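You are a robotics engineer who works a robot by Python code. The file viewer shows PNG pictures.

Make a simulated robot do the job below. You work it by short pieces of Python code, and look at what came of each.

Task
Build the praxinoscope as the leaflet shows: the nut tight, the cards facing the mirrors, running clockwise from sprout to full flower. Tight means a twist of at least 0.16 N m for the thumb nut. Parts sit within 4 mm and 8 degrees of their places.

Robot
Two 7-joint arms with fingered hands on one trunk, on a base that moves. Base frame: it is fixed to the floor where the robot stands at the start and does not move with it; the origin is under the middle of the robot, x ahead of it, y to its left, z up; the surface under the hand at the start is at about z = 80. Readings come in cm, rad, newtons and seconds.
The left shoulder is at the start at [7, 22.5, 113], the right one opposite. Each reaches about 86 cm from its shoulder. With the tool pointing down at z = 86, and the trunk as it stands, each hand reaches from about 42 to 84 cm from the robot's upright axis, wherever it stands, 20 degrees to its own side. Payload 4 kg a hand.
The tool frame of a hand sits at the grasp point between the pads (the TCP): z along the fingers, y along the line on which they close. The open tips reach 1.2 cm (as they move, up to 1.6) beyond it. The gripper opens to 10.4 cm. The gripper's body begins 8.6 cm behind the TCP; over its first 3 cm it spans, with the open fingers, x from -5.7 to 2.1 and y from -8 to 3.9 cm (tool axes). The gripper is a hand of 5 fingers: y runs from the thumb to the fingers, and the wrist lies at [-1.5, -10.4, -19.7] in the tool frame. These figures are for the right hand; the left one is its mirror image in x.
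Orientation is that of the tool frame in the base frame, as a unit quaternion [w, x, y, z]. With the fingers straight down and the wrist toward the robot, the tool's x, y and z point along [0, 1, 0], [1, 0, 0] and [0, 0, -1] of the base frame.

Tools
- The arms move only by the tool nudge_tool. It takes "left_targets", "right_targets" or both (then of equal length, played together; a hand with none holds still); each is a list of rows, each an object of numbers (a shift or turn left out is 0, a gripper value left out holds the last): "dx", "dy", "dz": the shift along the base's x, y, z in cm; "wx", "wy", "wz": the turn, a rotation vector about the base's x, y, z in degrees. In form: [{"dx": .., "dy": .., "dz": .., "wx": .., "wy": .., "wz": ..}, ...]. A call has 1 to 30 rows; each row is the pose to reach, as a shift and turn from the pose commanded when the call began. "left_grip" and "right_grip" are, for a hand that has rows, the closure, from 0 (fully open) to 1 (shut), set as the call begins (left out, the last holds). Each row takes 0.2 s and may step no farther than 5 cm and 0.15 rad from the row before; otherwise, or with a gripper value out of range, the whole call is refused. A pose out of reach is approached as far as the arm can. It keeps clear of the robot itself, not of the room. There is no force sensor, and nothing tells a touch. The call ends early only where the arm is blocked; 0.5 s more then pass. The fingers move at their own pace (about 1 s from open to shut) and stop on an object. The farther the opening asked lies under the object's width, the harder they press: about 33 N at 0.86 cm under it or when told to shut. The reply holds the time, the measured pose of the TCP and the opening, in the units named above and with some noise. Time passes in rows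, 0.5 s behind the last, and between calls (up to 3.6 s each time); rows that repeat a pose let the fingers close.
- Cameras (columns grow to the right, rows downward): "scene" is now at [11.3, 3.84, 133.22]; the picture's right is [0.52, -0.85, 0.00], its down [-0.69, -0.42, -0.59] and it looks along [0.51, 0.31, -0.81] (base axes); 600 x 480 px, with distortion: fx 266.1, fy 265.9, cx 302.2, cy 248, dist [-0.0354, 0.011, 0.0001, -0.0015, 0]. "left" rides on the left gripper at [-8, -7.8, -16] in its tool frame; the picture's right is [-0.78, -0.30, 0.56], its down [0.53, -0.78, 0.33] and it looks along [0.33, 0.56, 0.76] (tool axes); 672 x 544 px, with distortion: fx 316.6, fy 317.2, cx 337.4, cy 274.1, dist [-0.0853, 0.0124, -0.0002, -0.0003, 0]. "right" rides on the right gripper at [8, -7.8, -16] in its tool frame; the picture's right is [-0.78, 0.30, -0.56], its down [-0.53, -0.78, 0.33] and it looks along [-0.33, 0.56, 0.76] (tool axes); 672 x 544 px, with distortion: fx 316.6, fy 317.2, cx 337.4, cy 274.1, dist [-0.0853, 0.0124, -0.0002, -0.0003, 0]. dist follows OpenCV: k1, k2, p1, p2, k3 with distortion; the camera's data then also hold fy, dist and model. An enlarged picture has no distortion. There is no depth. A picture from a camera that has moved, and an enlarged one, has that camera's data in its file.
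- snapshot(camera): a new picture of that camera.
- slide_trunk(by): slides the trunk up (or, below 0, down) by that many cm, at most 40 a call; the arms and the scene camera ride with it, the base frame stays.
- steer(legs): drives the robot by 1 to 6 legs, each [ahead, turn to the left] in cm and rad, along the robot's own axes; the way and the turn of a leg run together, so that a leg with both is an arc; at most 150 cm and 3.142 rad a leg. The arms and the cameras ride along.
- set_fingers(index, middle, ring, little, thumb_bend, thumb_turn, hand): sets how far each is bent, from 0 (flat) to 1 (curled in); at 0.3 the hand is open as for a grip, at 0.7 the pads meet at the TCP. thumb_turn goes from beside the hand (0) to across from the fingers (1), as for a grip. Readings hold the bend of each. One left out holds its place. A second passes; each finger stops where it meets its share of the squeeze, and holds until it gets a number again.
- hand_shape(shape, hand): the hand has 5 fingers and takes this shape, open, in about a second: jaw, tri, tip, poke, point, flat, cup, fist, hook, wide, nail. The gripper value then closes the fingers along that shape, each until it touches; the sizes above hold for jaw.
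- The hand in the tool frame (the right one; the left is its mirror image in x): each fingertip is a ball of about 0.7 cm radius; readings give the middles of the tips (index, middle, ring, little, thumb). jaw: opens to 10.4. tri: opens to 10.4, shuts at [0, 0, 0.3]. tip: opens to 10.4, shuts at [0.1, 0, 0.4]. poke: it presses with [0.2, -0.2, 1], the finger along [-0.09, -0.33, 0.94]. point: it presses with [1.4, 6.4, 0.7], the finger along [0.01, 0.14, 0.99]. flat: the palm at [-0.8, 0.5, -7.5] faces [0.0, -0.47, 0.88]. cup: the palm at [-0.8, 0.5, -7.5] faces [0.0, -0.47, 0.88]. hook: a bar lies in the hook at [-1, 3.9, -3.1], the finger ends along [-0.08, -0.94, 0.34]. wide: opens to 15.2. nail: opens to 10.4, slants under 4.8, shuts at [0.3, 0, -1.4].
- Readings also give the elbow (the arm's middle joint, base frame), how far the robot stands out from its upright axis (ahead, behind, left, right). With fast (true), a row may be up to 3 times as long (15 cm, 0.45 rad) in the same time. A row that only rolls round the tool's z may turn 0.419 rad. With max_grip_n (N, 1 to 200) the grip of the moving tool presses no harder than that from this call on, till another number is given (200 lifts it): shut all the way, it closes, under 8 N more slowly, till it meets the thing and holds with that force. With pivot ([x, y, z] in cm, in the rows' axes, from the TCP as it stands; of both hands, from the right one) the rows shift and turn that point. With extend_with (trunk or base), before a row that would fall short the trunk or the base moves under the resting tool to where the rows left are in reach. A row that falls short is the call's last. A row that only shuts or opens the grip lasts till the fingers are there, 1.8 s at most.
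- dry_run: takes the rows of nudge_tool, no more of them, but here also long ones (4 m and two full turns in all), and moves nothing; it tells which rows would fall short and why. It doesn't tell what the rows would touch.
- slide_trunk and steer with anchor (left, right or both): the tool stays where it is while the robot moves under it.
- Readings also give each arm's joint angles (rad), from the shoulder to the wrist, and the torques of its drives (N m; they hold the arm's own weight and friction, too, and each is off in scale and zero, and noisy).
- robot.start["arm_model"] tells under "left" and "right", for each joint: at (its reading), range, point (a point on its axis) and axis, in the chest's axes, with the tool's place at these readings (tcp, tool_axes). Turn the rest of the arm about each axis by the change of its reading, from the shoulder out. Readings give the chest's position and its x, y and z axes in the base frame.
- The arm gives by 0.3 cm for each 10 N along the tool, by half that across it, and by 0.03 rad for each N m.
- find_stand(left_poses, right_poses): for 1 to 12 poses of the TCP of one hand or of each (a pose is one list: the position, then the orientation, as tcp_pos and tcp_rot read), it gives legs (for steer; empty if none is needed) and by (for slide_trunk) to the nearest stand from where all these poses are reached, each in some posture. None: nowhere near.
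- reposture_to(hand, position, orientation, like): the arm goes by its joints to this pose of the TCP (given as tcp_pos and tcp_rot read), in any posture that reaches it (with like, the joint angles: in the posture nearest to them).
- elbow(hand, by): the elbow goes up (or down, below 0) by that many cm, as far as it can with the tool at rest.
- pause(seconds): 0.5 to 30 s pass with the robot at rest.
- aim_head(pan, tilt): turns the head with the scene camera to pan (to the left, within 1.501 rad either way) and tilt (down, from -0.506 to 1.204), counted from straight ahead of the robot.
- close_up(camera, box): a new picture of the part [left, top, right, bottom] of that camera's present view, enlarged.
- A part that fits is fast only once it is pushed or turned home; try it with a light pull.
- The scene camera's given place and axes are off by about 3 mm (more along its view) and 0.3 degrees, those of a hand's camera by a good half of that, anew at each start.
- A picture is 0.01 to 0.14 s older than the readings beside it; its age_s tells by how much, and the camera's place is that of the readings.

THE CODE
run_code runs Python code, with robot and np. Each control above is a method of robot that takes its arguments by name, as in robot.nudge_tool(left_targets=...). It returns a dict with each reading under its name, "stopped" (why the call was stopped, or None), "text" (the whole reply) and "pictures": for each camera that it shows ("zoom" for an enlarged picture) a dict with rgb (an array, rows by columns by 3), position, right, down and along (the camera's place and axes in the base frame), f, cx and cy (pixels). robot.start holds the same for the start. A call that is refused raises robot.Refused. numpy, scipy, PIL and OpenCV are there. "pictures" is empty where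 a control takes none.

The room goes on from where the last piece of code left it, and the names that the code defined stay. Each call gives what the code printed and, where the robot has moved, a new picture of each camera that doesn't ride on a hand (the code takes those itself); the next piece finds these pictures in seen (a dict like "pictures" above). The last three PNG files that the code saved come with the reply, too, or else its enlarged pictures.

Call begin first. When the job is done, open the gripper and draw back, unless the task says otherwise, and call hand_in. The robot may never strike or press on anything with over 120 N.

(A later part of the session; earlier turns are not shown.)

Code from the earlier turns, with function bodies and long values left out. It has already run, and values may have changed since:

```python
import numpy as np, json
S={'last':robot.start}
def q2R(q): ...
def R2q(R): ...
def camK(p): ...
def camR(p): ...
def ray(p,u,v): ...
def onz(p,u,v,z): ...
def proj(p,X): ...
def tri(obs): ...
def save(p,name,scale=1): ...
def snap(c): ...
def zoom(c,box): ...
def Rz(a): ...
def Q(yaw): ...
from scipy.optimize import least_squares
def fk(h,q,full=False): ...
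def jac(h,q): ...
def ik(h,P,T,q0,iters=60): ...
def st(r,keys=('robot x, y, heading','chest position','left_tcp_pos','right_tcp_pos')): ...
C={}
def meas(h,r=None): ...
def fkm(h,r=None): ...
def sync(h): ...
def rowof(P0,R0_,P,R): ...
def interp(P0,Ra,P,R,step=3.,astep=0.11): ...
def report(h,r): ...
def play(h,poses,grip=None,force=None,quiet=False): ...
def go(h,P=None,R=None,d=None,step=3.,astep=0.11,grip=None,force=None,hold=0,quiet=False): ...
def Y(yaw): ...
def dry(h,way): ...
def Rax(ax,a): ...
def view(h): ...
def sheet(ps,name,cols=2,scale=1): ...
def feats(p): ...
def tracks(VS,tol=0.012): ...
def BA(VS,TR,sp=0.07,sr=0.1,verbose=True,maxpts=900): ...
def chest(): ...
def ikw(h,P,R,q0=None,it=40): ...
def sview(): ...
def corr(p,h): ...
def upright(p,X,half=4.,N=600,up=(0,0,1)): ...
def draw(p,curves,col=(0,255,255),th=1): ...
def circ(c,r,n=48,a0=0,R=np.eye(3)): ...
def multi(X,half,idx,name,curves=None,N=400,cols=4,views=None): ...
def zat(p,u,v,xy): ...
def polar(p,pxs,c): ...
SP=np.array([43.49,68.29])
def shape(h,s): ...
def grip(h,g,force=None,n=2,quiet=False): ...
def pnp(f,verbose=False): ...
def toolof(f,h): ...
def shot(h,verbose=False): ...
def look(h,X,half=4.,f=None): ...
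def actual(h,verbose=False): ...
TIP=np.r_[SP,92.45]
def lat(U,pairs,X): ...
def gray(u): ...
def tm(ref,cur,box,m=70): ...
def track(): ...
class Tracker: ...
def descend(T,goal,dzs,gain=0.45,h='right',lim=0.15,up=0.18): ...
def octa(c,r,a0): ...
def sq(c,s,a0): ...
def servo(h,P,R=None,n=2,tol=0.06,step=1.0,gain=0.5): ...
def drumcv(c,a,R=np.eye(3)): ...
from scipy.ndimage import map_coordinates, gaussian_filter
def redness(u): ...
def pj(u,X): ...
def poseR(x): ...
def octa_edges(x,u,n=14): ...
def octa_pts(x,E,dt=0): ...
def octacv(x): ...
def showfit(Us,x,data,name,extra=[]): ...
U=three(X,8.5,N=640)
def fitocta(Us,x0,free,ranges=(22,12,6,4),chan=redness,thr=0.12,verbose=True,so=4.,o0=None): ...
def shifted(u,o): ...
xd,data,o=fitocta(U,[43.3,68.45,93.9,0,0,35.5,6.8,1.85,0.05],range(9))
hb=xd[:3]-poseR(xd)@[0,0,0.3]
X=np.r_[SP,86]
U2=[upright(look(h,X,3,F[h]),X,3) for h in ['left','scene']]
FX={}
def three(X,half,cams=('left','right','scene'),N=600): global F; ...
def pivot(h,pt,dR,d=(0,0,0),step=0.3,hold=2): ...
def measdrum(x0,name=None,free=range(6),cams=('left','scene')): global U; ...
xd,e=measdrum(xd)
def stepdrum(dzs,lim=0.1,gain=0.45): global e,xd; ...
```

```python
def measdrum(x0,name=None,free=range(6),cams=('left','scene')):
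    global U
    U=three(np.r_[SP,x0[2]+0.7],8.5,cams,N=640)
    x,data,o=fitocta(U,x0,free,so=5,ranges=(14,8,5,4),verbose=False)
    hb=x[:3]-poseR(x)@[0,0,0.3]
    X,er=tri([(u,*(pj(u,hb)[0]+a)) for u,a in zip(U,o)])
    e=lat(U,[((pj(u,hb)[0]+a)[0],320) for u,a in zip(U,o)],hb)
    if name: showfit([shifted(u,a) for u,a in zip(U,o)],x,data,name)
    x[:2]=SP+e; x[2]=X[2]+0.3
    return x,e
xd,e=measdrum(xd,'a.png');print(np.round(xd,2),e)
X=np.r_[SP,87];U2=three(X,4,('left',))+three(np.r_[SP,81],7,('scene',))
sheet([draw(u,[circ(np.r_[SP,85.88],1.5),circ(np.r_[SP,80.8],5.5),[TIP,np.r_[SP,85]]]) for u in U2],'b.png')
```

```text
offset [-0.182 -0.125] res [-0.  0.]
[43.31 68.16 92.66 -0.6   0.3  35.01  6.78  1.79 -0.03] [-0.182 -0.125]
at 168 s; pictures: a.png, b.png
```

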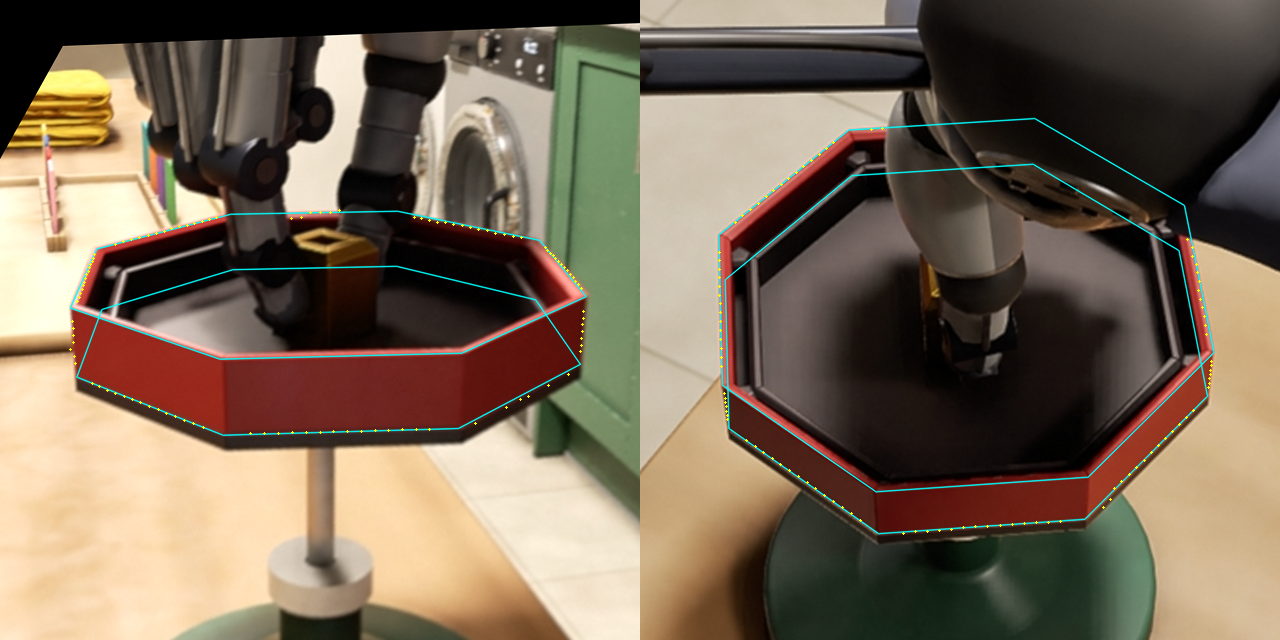

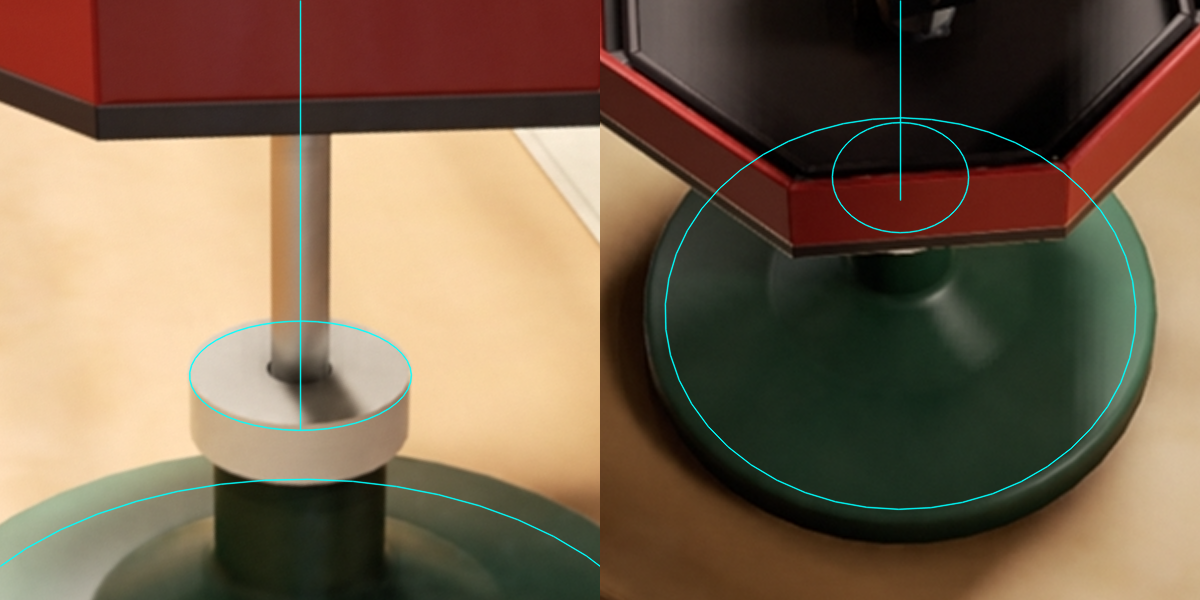

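```python
stepdrum([0,-0.25,-0.3,-0.3,-0.25,-0.25,-0.25],gain=0.5)
```

```text
offset [-0.236 -0.005] res [ 0. -0.]
d [0.09 0.06 0.  ] z 92.68 miss [-0.15  0.06  0.02] e [-0.24 -0.  ] tilt [-0.7  0.2 35. ] [15.95, -0.54, 8.06, 0.49]
offset [-0.036 -0.138] res [-0.  0.]
d [0.12 0.   0.  ] z 92.61 miss [ 0.08 -0.14 -0.07] e [-0.04 -0.14] tilt [-0.5  0.  35.1] [16.0, -0.49, 7.8, 1.08]
offset [-0.005 -0.062] res [-0.  0.]
d [0.02 0.07 0.  ] z 92.60 miss [ 0.01  0.01 -0.01] e [-0.01 -0.06] tilt [-0.5 -0.  35.1] [15.68, -1.06, 7.57, 0.67]
offset [ 0.034 -0.007] res [-0.  0.]
d [ 0.    0.03 -0.3 ] z 92.30 miss [ 0.04  0.02 -0.  ] e [ 0.03 -0.01] tilt [-0.5 -0.  35.1] [16.0, -0.79, 8.18, 0.62]
offset [-0.024  0.023] res [-0. -0.]
d [-0.02  0.   -0.25] z 92.02 miss [-0.04  0.03 -0.03] e [-0.02  0.02] tilt [-0.6 -0.  35.2] [16.2, -0.68, 7.95, 1.0]
offset [0.026 0.008] res [ 0. -0.]
d [ 0.01 -0.01 -0.25] z 91.79 miss [ 0.04 -0.    0.02] e [0.03 0.01] tilt [-0.9  0.5 35.2] [15.76, -1.23, 8.17, 0.87]
offset [0.005 0.029] res [0. 0.]
d [-0.01 -0.   -0.25] z 91.61 miss [-0.01  0.02  0.07] e [0.   0.03] tilt [-1.1  0.7 35.6] [15.58, -1.27, 8.14, 0.43]
at 174 s; pictures: scene, a.png
```

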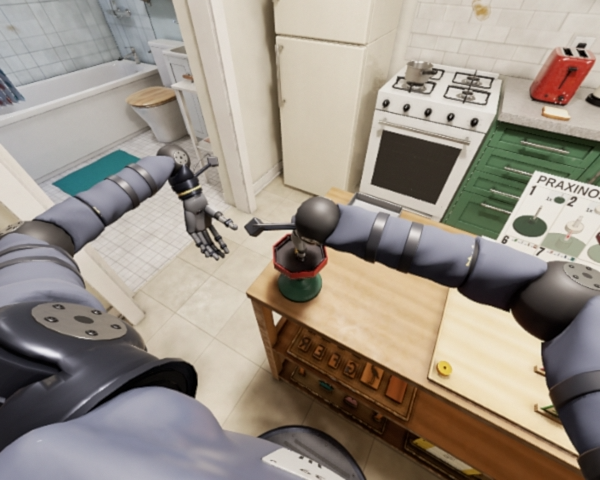

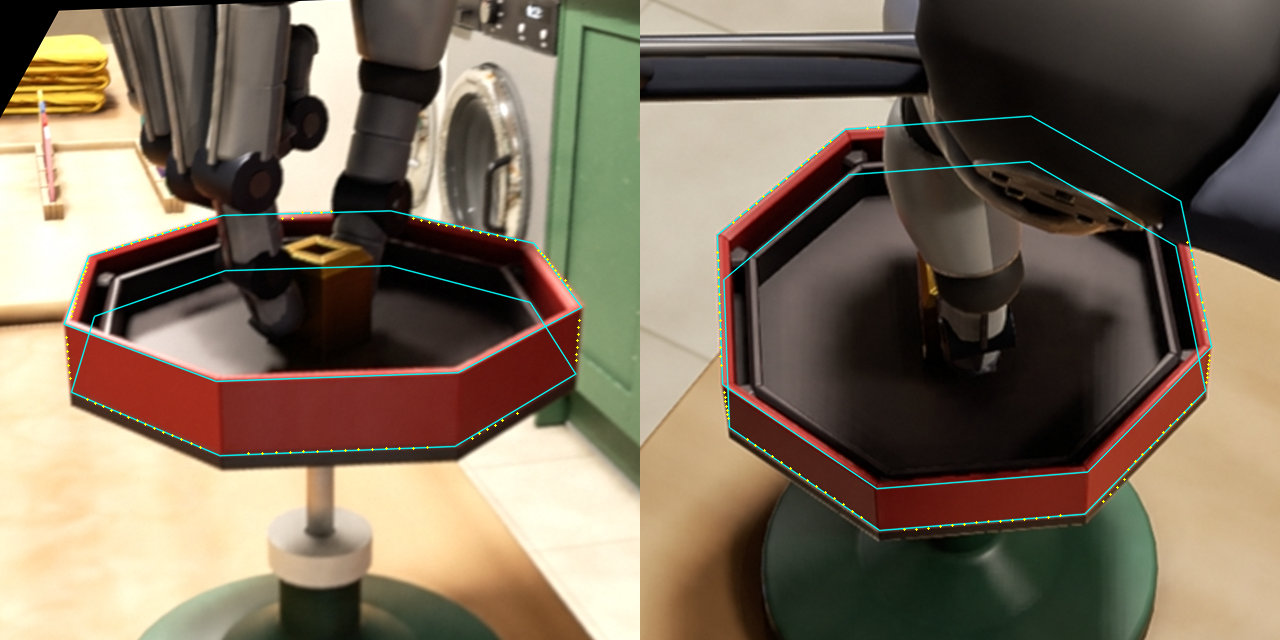

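```python
stepdrum([-0.25,-0.25,-0.3,-0.4,-0.5,-0.6],gain=0.4)
X=np.r_[SP,xd[2]+2.3];sheet(three(X,3.2,('left','right')),'b.png')
```

```text
offset [-0.058 -0.077] res [-0.  0.]
d [-0.   -0.01 -0.25] z 91.23 miss [-0.06 -0.09 -0.13] e [-0.06 -0.08] tilt [-0.6  0.1 35.5] [15.61, -0.32, 8.04, 0.79]
offset [-0.057  0.028] res [0. 0.]
d [ 0.02  0.03 -0.25] z 91.07 miss [-0.02  0.07  0.09] e [-0.06  0.03] tilt [-1.2 -0.  35.7] [16.29, -0.92, 8.0, 0.81]
offset [-0.029  0.037] res [ 0. -0.]
d [ 0.02 -0.01 -0.3 ] z 90.79 miss [0.   0.02 0.02] e [-0.03  0.04] tilt [-1.5  0.2 36. ] [15.11, -1.69, 7.74, 0.74]
offset [-0.031  0.039] res [0. 0.]
d [ 0.01 -0.01 -0.4 ] z 90.34 miss [-0.01  0.02 -0.06] e [-0.03  0.04] tilt [-1.2  0.1 36. ] [15.75, -1.34, 7.89, 0.54]
offset [-0.038 -0.076] res [-0.  0.]
d [ 0.01 -0.02 -0.5 ] z 89.70 miss [-0.02 -0.1  -0.13] e [-0.04 -0.08] tilt [ 0.   0.6 35.7] [15.8, -0.34, 7.83, 0.58]
offset [-0.066  0.03 ] res [0. 0.]
d [ 0.02  0.03 -0.6 ] z 89.11 miss [-0.04  0.08  0.01] e [-0.07  0.03] tilt [-0.2 -0.3 35.8] [15.7, -1.08, 8.29, 0.92]
at 180 s; pictures: scene, a.png, b.png
```

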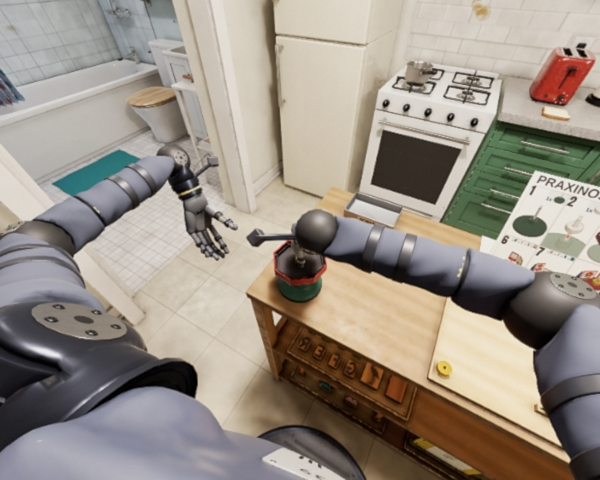

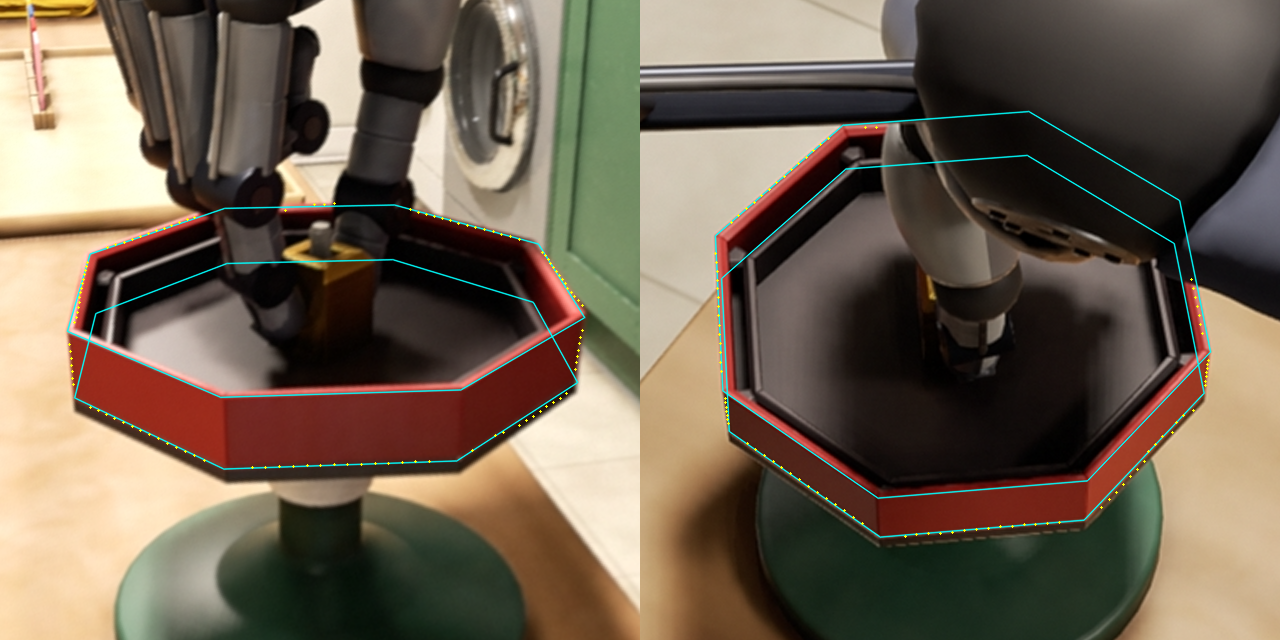

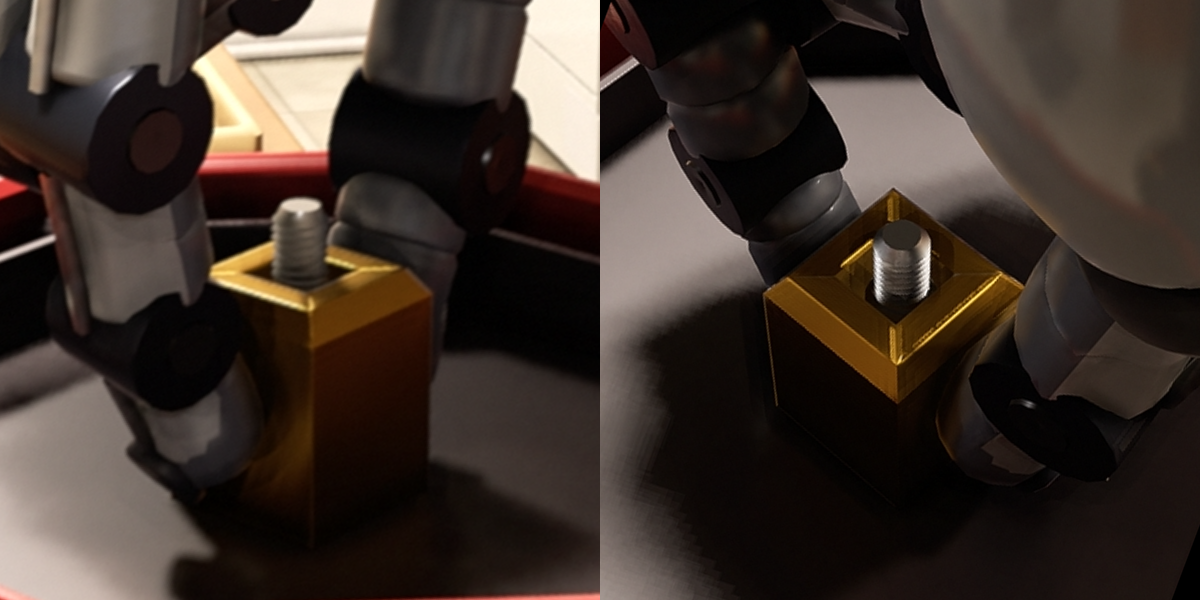

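```python
stepdrum([-0.9,-0.9,-0.6],gain=0.4,lim=0.15)
X=np.r_[SP,90.5];sheet(three(X,4,('left','right')),'b.png')
```

```text
offset [-0.106 -0.081] res [0. 0.]
d [ 0.03 -0.01 -0.9 ] z 88.27 miss [-0.07 -0.1   0.07] e [-0.11 -0.08] tilt [ 0.7 -0.1 36.2] [16.03, -1.46, 7.9, 1.02]
offset [0.136 0.045] res [ 0. -0.]
d [ 0.04  0.03 -0.9 ] z 87.41 miss [0.2  0.09 0.04] e [0.14 0.05] tilt [ 0.9  0.3 36.1] [15.73, -1.06, 7.71, -0.43]
offset [-0.003  0.016] res [ 0. -0.]
d [-0.05 -0.02 -0.6 ] z 86.80 miss [-0.08 -0.01 -0.01] e [-0.    0.02] tilt [ 1.   0.2 36.1] [15.74, -2.11, 7.8, 1.0]
at 184 s; pictures: scene, a.png, b.png
```

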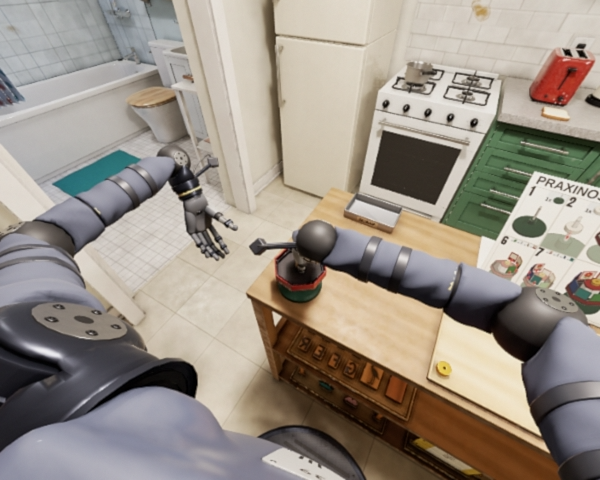

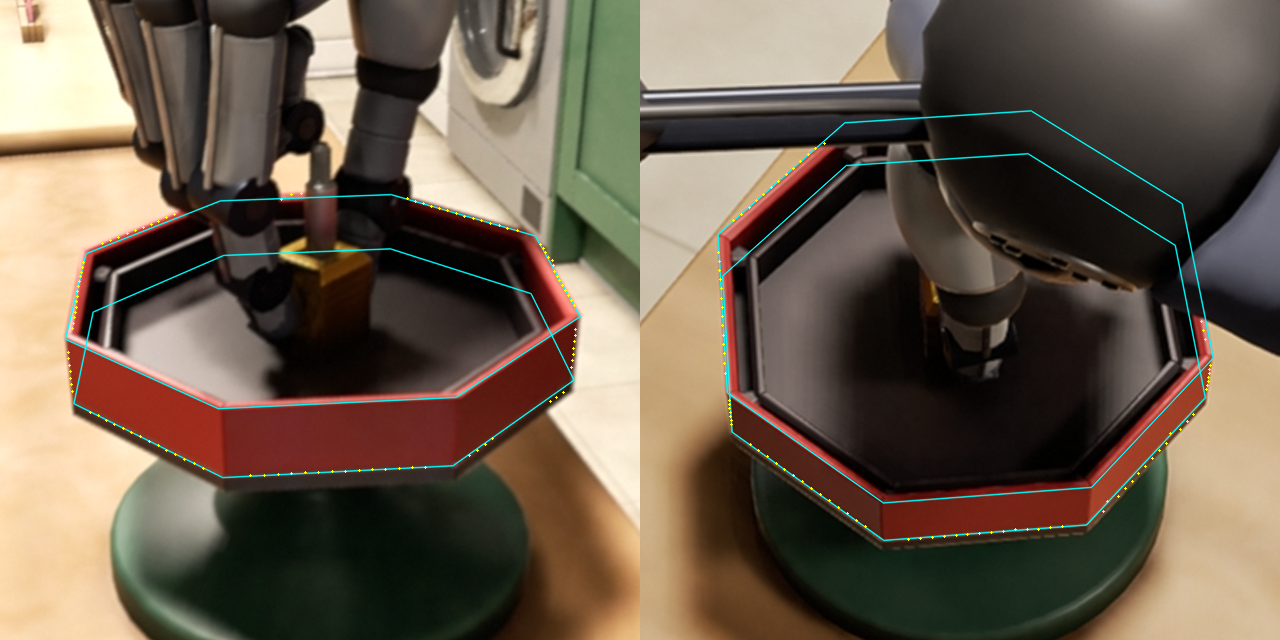

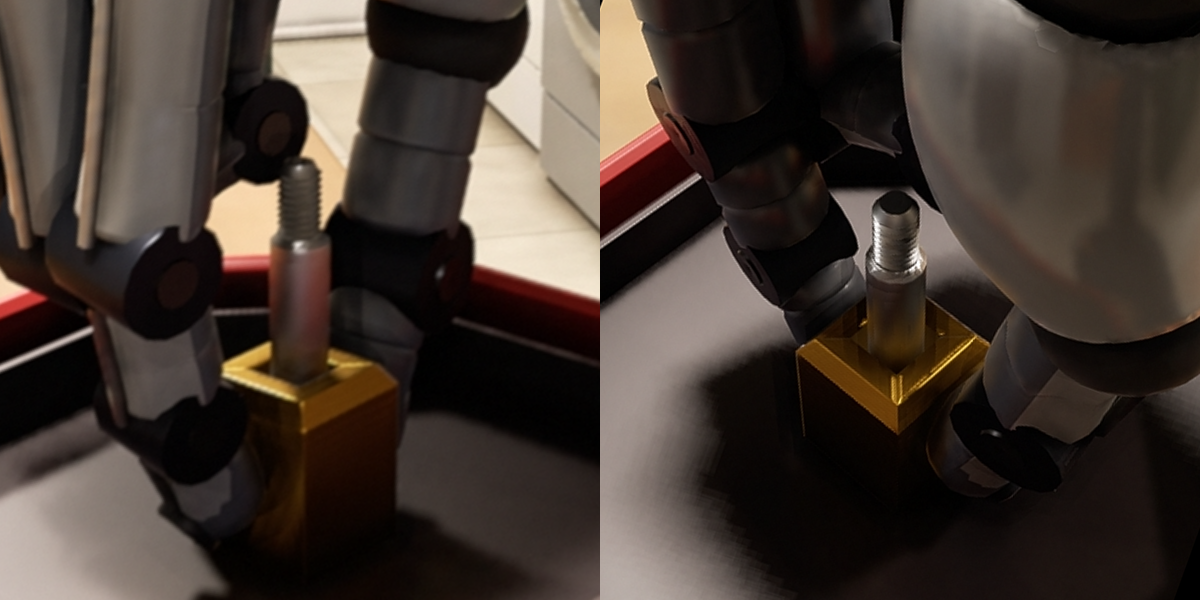

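```python
stepdrum([-0.45],gain=0.4,lim=0.15)
r=robot.set_fingers(index=0.57,thumb_bend=0.56,hand='right');S['last']=r;print(r['right_fingertips'])
go('right',d=[0,0,4],step=0.8,quiet=True);go('right',d=[0,0,8],step=2,quiet=True)
go('right',[47,45,101],20,quiet=True)
xd[2]=86.2
xd,e=measdrum(xd,'a.png');print(np.round(xd,2))
X=np.r_[SP,90];U2=three(X,4,('left','scene'));sheet([draw(u,[[TIP]]) for u in U2],'b.png')
```

```text
offset [0.028 0.044] res [ 0. -0.]
d [ 0.   -0.01 -0.45] z 86.33 miss [ 0.03  0.03 -0.02] e [0.03 0.04] tilt [ 0.7 -0.6 35.5] [15.89, -2.69, 7.9, 1.2]
[[0.53, 2.48, 0.41], [-0.93, -0.23, -5.88], [-2.49, -0.4, -6.54], [-3.72, -0.48, -6.98], [-0.14, -2.59, 0.28]]
offset [-0.007  0.043] res [0. 0.]
[43.48 68.33 86.16  0.73  0.01 37.07  6.78  1.79 -0.03]
at 190 s; pictures: scene, a.png, b.png
```

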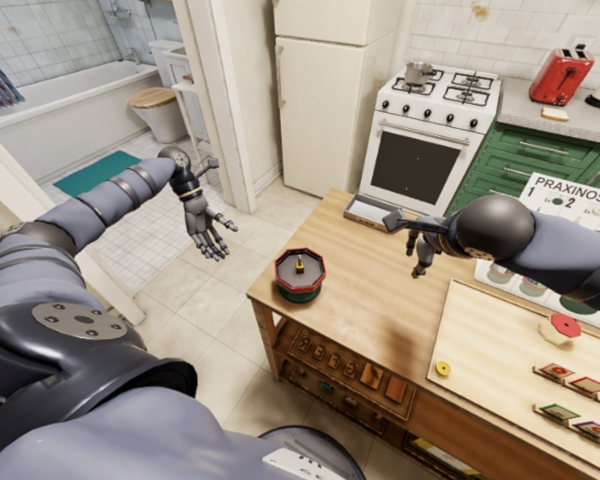

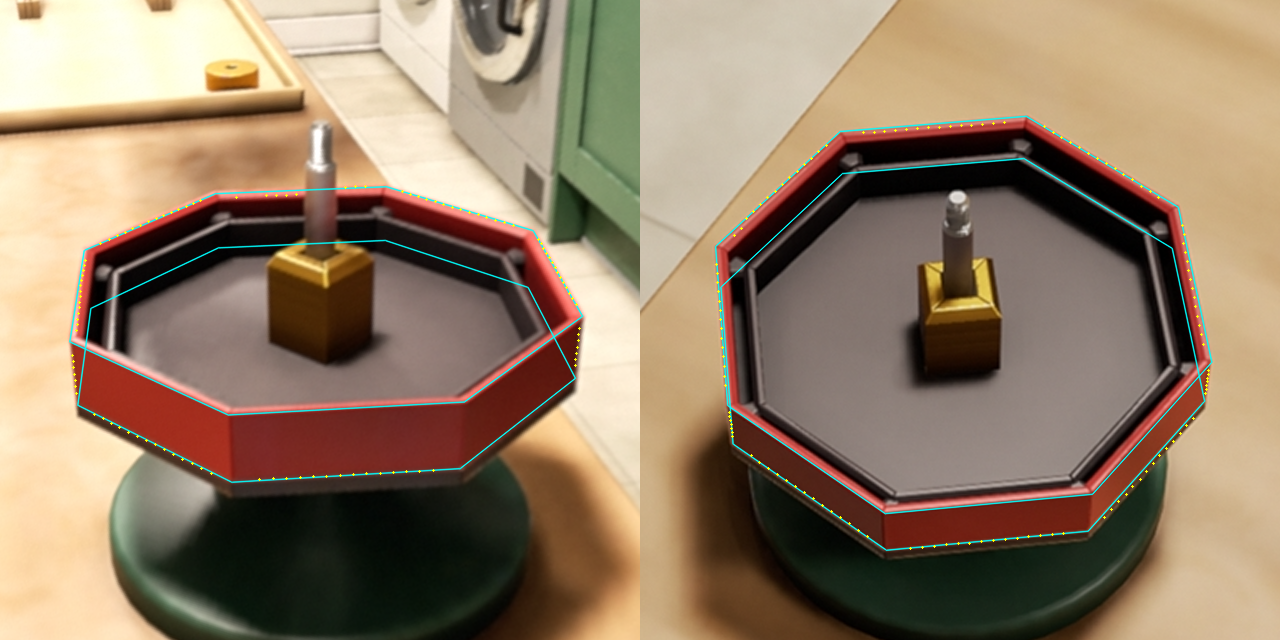

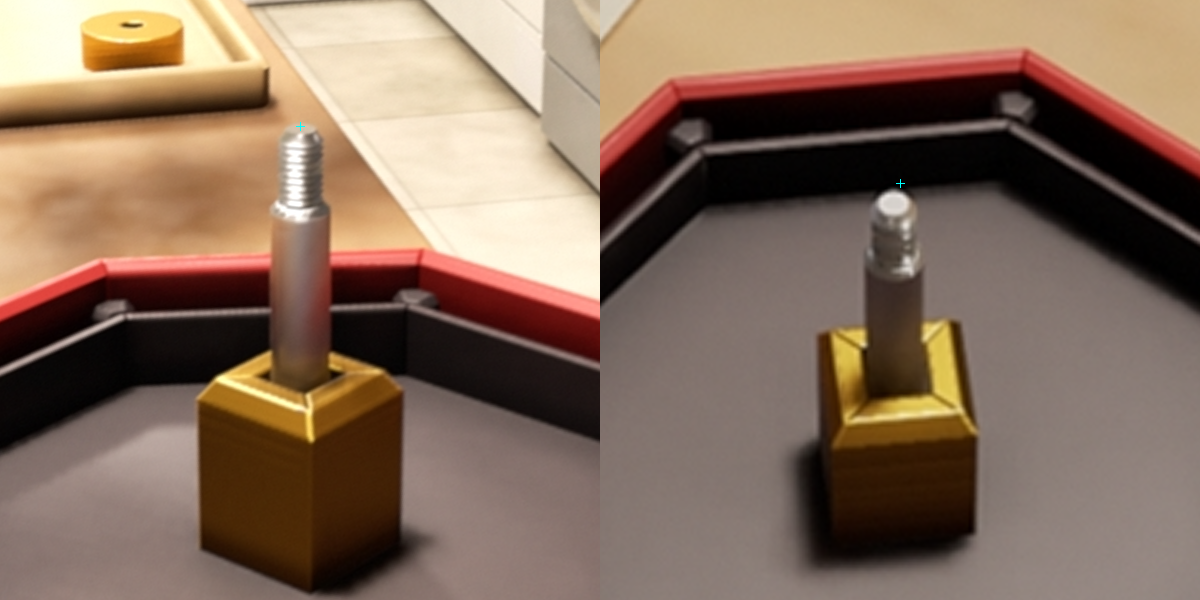

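```python
shape('right','tri'); grip('right',0.3)
PR=np.array([60.99,7.90,85.45])
go('right',[57,12,98],-4.9,quiet=True)
go('right',[PR[0],PR[1],90],-4.9,step=1.5,hold=3)
Pa,Ra,f=servo('right',[PR[0],PR[1],87.5],-4.9,n=1,step=0.6)
u=upright(look('right',PR,5,f),PR,5,700)
save(draw(u,[octa(PR,3.02,17.6),circ(PR,.45)]),'a.png');save(f,'b.png')
```

```text
grip 0.3 w 7.37 bend [0.42, 0.42, 0.95, 0.96, 0.41, 0.99] tips [[0.9, 4.23, 0.4], [-0.93, 4.29, 0.41], [-2.48, -0.7, -5.52], [-3.67, -0.78, -6.16], [-0.02, -4.33, 0.33]]
right cmd [60.99  7.9  90.  ] meas-cmd [ 0.05 -0.02  0.05] rot [ 0.  0. -0.] w 7.38 q [ 1.32  1.04 -1.52  1.51 -2.14  0.88 -2.36] 
servo right at [60.91  7.84 87.53] err [ 0.08  0.06 -0.03] [ 0.1  0.1 -0.1] cmd-act [0.1  0.08 0.11] meas [60.97  7.77 87.59] w 7.38
at 199 s; pictures: scene, a.png, b.png
```

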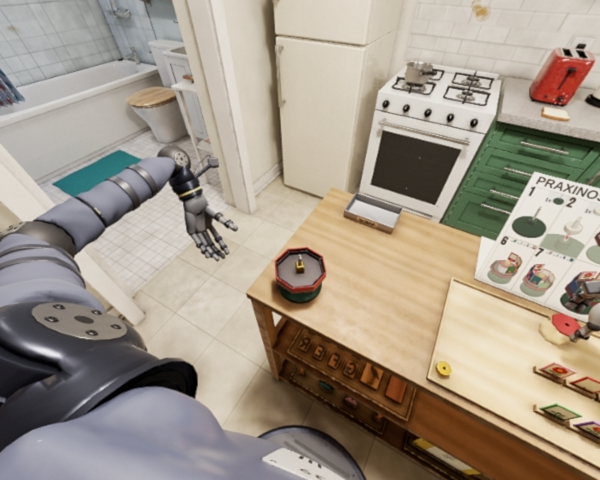

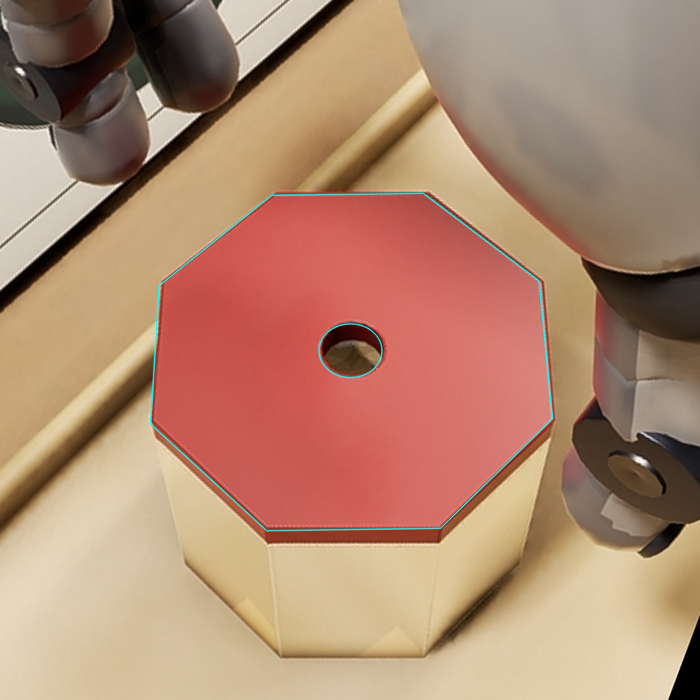

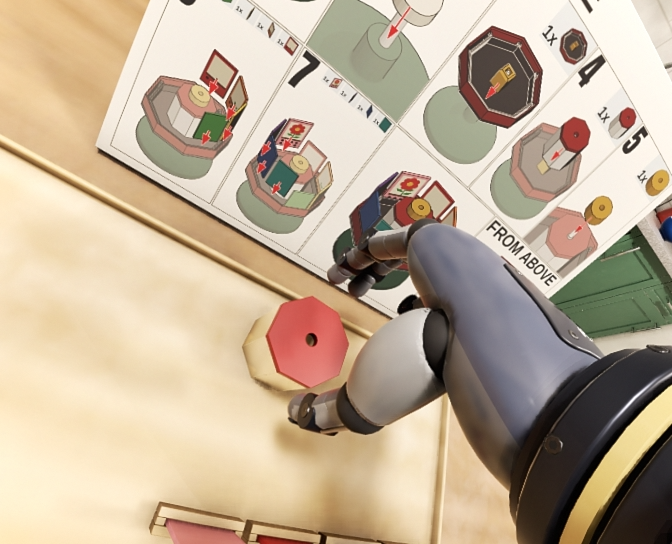

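```python
def leafview(u,v,half,f):
    o,r=ray(f,u,v); n=np.array([-0.94,0,0.34]); X=o+r*((np.array([69.5,0,80])-o)@n)/(r@n)
    return upright(look('right',X,half,f),X,half,600)
sheet([leafview(500,90,5.5,f),leafview(550,160,5.5,f),leafview(190,110,5.5,f),leafview(585,230,5,f)],'b.png')
Pa,Ra,f=servo('right',[PR[0],PR[1],84.65],-4.9,n=3,step=0.5)
u1=upright(look('right',PR,5,f),PR,5,700)
grip('right',1.0,force=12,n=6)
Pa,Ra,f=actual('right');print(Pa); offp=Ra.T@(PR-Pa)
u2=upright(look('right',PR,5,f),PR,5,700)
sheet([draw(u,[octa(PR,3.02,17.6),circ(PR,.45)]) for u in (u1,u2)],'a.png')
```

```text
servo right at [60.95  7.92 84.68] err [ 0.04 -0.02 -0.03] [ 0.1  0.  -0. ] cmd-act [ 0.1  -0.01 -0.04] meas [61.02  7.84 84.69] w 7.38
grip 1.0 w 4.89 bend [0.52, 0.52, 1.0, 1.0, 0.5, 1.0] tips [[0.88, 3.1, 0.39], [-1.0, 3.18, 0.41], [-2.52, -0.65, -6.53], [-3.59, -0.66, -6.89], [0.0, -3.47, 0.21]]
[60.955  7.92  84.682]
at 204 s; pictures: scene, b.png, a.png
```

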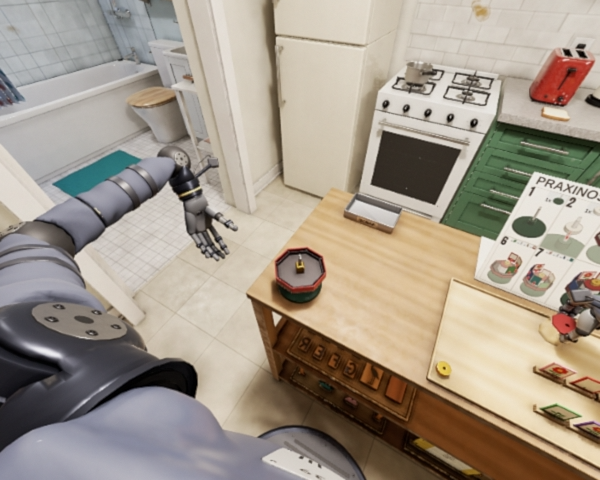

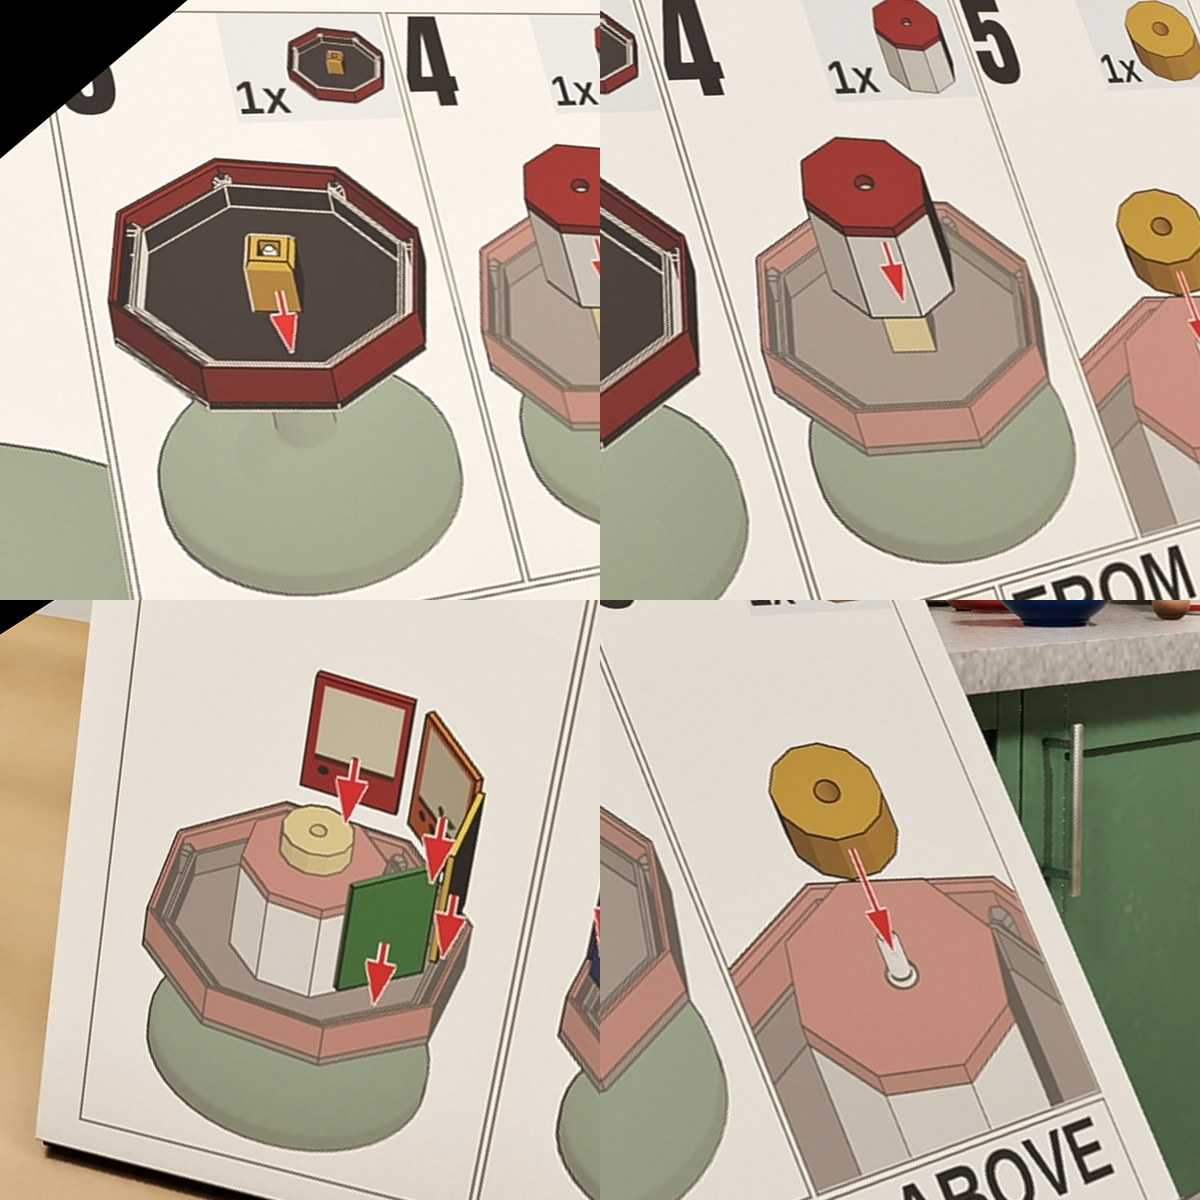

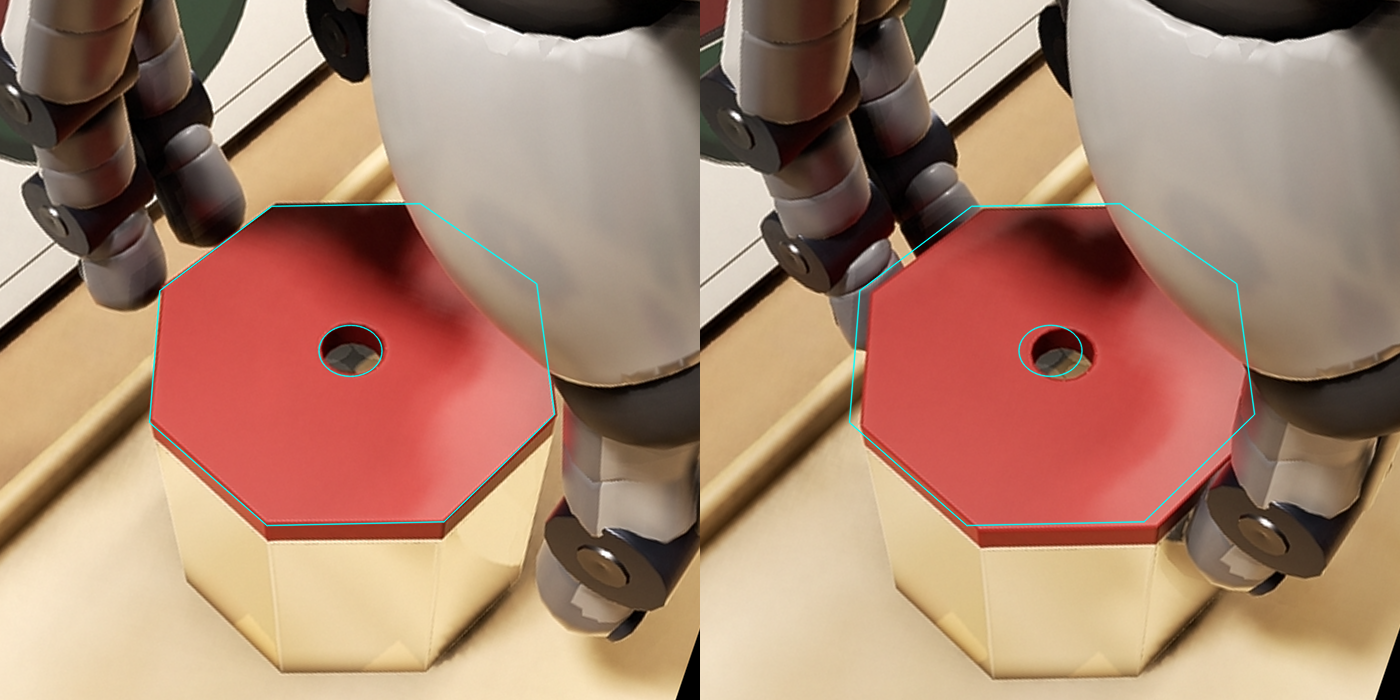

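```python
go('right',d=[-0.5,0,5],step=0.8,quiet=True)
go('right',[55,15,100],0,step=2,quiet=True)
go('right',[48,45,100],35,step=2.5)
Rt=Rax([1,0,0],50)@Y(45)
dry('right',[([48,52,98],Rt)])
```

```text
right cmd [ 48.  45. 100.] meas-cmd [0.04 0.11 0.05] rot [ 0.1 -0.3 -0.2] w 4.86 q [ 1.5   0.52 -1.48  1.95 -2.11  1.22 -2.24] 
every row is in reach
right fingertips at the last pose, as now bent (base frame): [[49.5, 54.1, 99.9], [50.7, 53.3, 98.9], [49.4, 45.6, 100.6], [50.2, 44.7, 100.2], [45.4, 50.6, 96.0]]
at 211 s; pictures: scene
```

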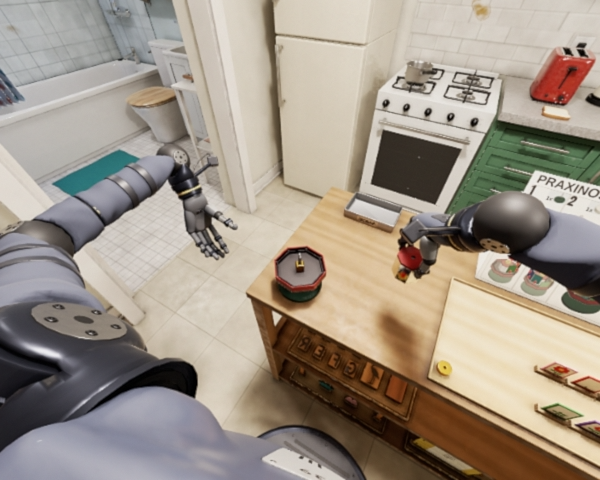

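```python
go('right',[48,52,98],Rt,step=1.5,astep=0.08,hold=2)
P,R=meas('right'); X=P+R@[0,0,4]
u=upright(look('left',X,5,FX['left']),X,5,700)
def tp(L): return P+np.array(L)@R.T
sqA=tp([[1,1,4.15],[1,-1,4.15],[-1,-1,4.15],[-1,1,4.15],[1,1,4.15]])
sheet([u,draw(u,[sqA])],'a.png')
```

```text
right cmd [48. 52. 98.] meas-cmd [-0.05  0.   -0.02] rot [-0.  -0.1 -0.2] w 4.84 q [ 1.    0.65 -1.35  1.86 -2.32  0.19 -2.28]
at 214 s; pictures: scene, a.png
```

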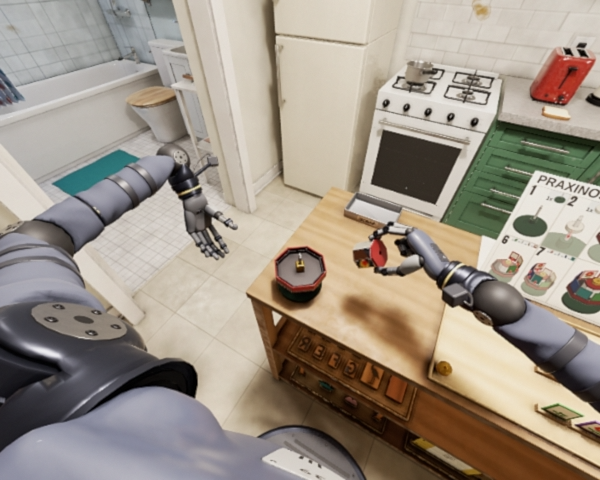

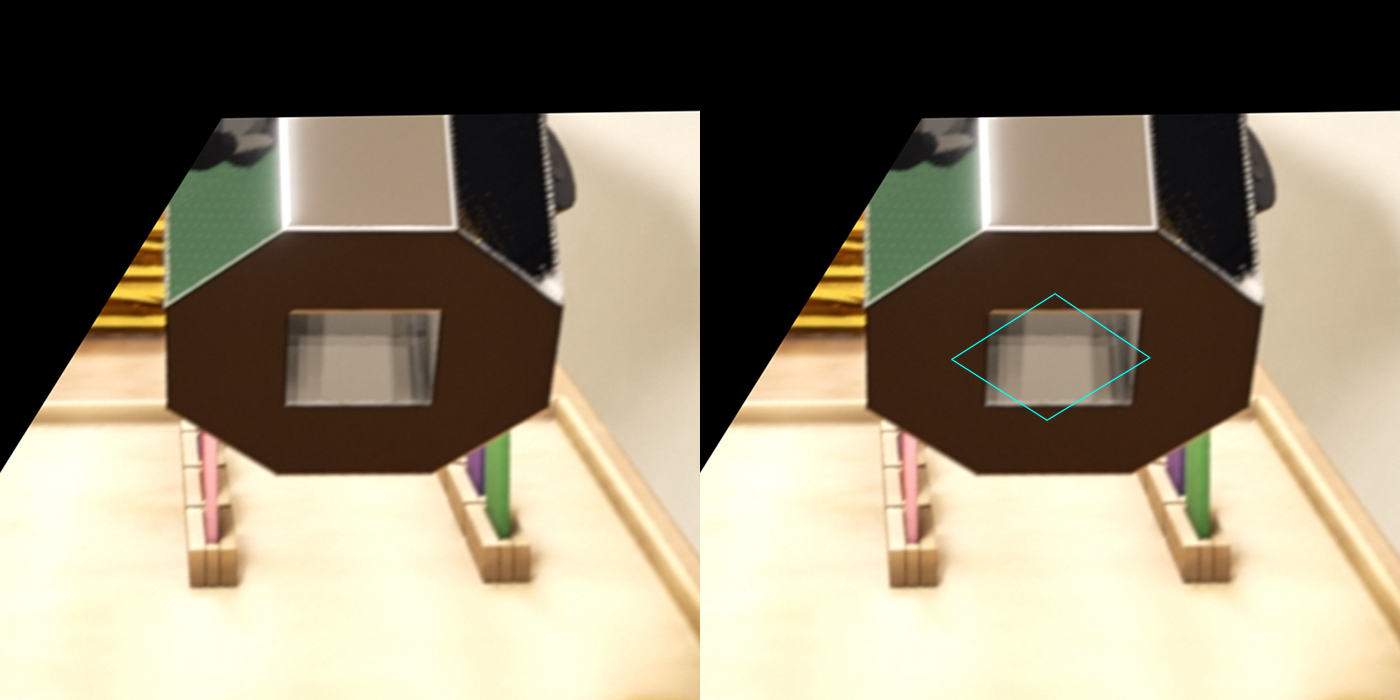

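```python
go('right',[48,48,101],35,step=1.5,astep=0.08,hold=1)
for yaw in [-8,82]:
    print(yaw); dry('right',[([45,60,100],(yaw+35)/2),([43.5,68.3,99],yaw),([43.5,68.3,94],yaw),([43.5,68.3,90],yaw)])
    for z in (98,90):
        q,e,mg,pts=ikw('right',[43.5,68.3,z],Y(yaw),it=60); print(np.round(q,2),round(e,2),round(mg,2),np.round(pts[3]))
```

```text
right cmd [ 48.  48. 101.] meas-cmd [-0.03  0.01 -0.09] rot [ 0.2  0.2 -0.1] w 4.88 q [ 1.49  0.43 -1.45  1.89 -2.11  1.26 -2.22] 
-8
right hand would fall short: row 2, 3, 4 (row 2: the arm would meet the robot's body; short by 0.7 cm and 0.035 rad; no clear posture reaches the last pose from here; it does with the tool turned by [0.209, 0.157, 0.0] rad about the base axes; with extend_with the robot looks for a place from which the rows are in reach)
right fingertips at the last pose, as now bent (base frame): [[46.5, 68.7, 89.6], [46.3, 66.9, 89.6], [42.7, 65.8, 96.5], [42.4, 64.7, 97.0], [40.0, 68.8, 89.7]]
[ 1.68 -0.38 -1.74  1.22 -2.03  1.56 -1.3 ] 4.27 0.02 [ 34.  36. 123.]
[ 1.44 -0.38 -1.78  1.17 -2.25  1.55 -1.3 ] 4.97 0.02 [ 34.  36. 115.]
82
right hand would fall short: row 2, 3, 4 (row 2: joint 7 at its end (1 is at the shoulder); short by 1.7 cm and 0.087 rad; another posture of the arm reaches the last pose; with extend_with the robot looks for a place from which the rows are in reach)
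right fingertips at the last pose, as now bent (base frame): [[42.9, 71.3, 89.6], [44.7, 71.1, 89.6], [45.8, 67.5, 96.5], [47.0, 67.2, 97.0], [42.8, 64.8, 89.7]]
[ 1.54 -0.1  -1.6   1.3  -1.58  0.9  -2.98] 5.93 0.02 [ 37.  27. 119.]
[ 1.46 -0.12 -1.75  1.25 -1.6   0.73 -2.98] 6.74 0.02 [ 37.  28. 116.]
at 217 s; pictures: scene
```

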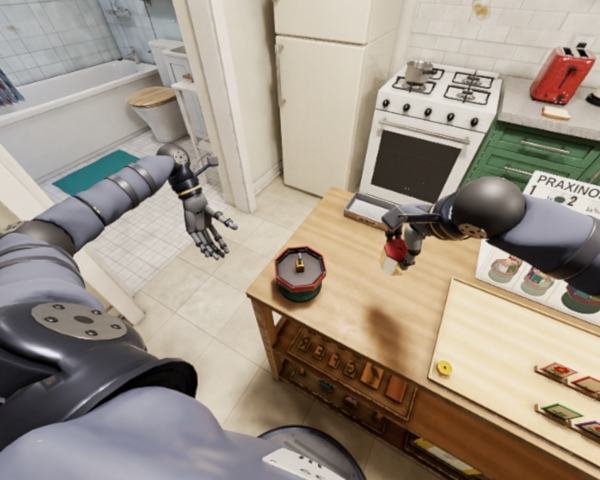

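```python
go('right',[52,23,92],20,step=2,hold=2,quiet=True)
Pa,Ra,f=servo('right',[52,23,85.3],20,n=2,step=0.8)
Pa,Ra,f=servo('right',[52,23,84.7],20,n=1,step=0.25)
grip('right',0.25,n=4)
go('right',d=[0,0,3],step=1,quiet=True)
go('right',None,-25,hold=3)
Pa,Ra,f=actual('right')
X=np.array([52,23,85.45]); u=upright(look('right',X,5,f),X,5,700)
save(draw(u,[octa(X,3.02,20+22.5),circ(X,.45)]),'a.png')
```

```text
servo right at [52.03 22.98 85.32] err [-0.03  0.02 -0.02] [-0.2 -0.1  0.2] cmd-act [ 0.07 -0.06 -0.01] meas [52.06 22.97 85.32] w 4.85
servo right at [52.01 22.95 84.73] err [-0.01  0.05 -0.03] [-0.2 -0.1  0.2] cmd-act [ 0.08 -0.02  0.  ] meas [52.11 22.92 84.78] w 4.84
grip 0.25 w 7.98 bend [0.4, 0.4, 0.95, 0.96, 0.39, 0.99] tips [[0.87, 4.6, 0.32], [-0.73, 4.65, 0.4], [-2.54, -0.78, -5.64], [-3.56, -0.87, -6.17], [-0.06, -4.75, 0.29]]
right cmd [52.08 22.93 87.74] meas-cmd [-0.04 -0.12  0.  ] rot [-0.2 -0.1  0.1] w 7.98 q [ 1.18  0.83 -1.47  1.94 -2.54  1.5  -1.53]
at 230 s; pictures: scene, a.png
```

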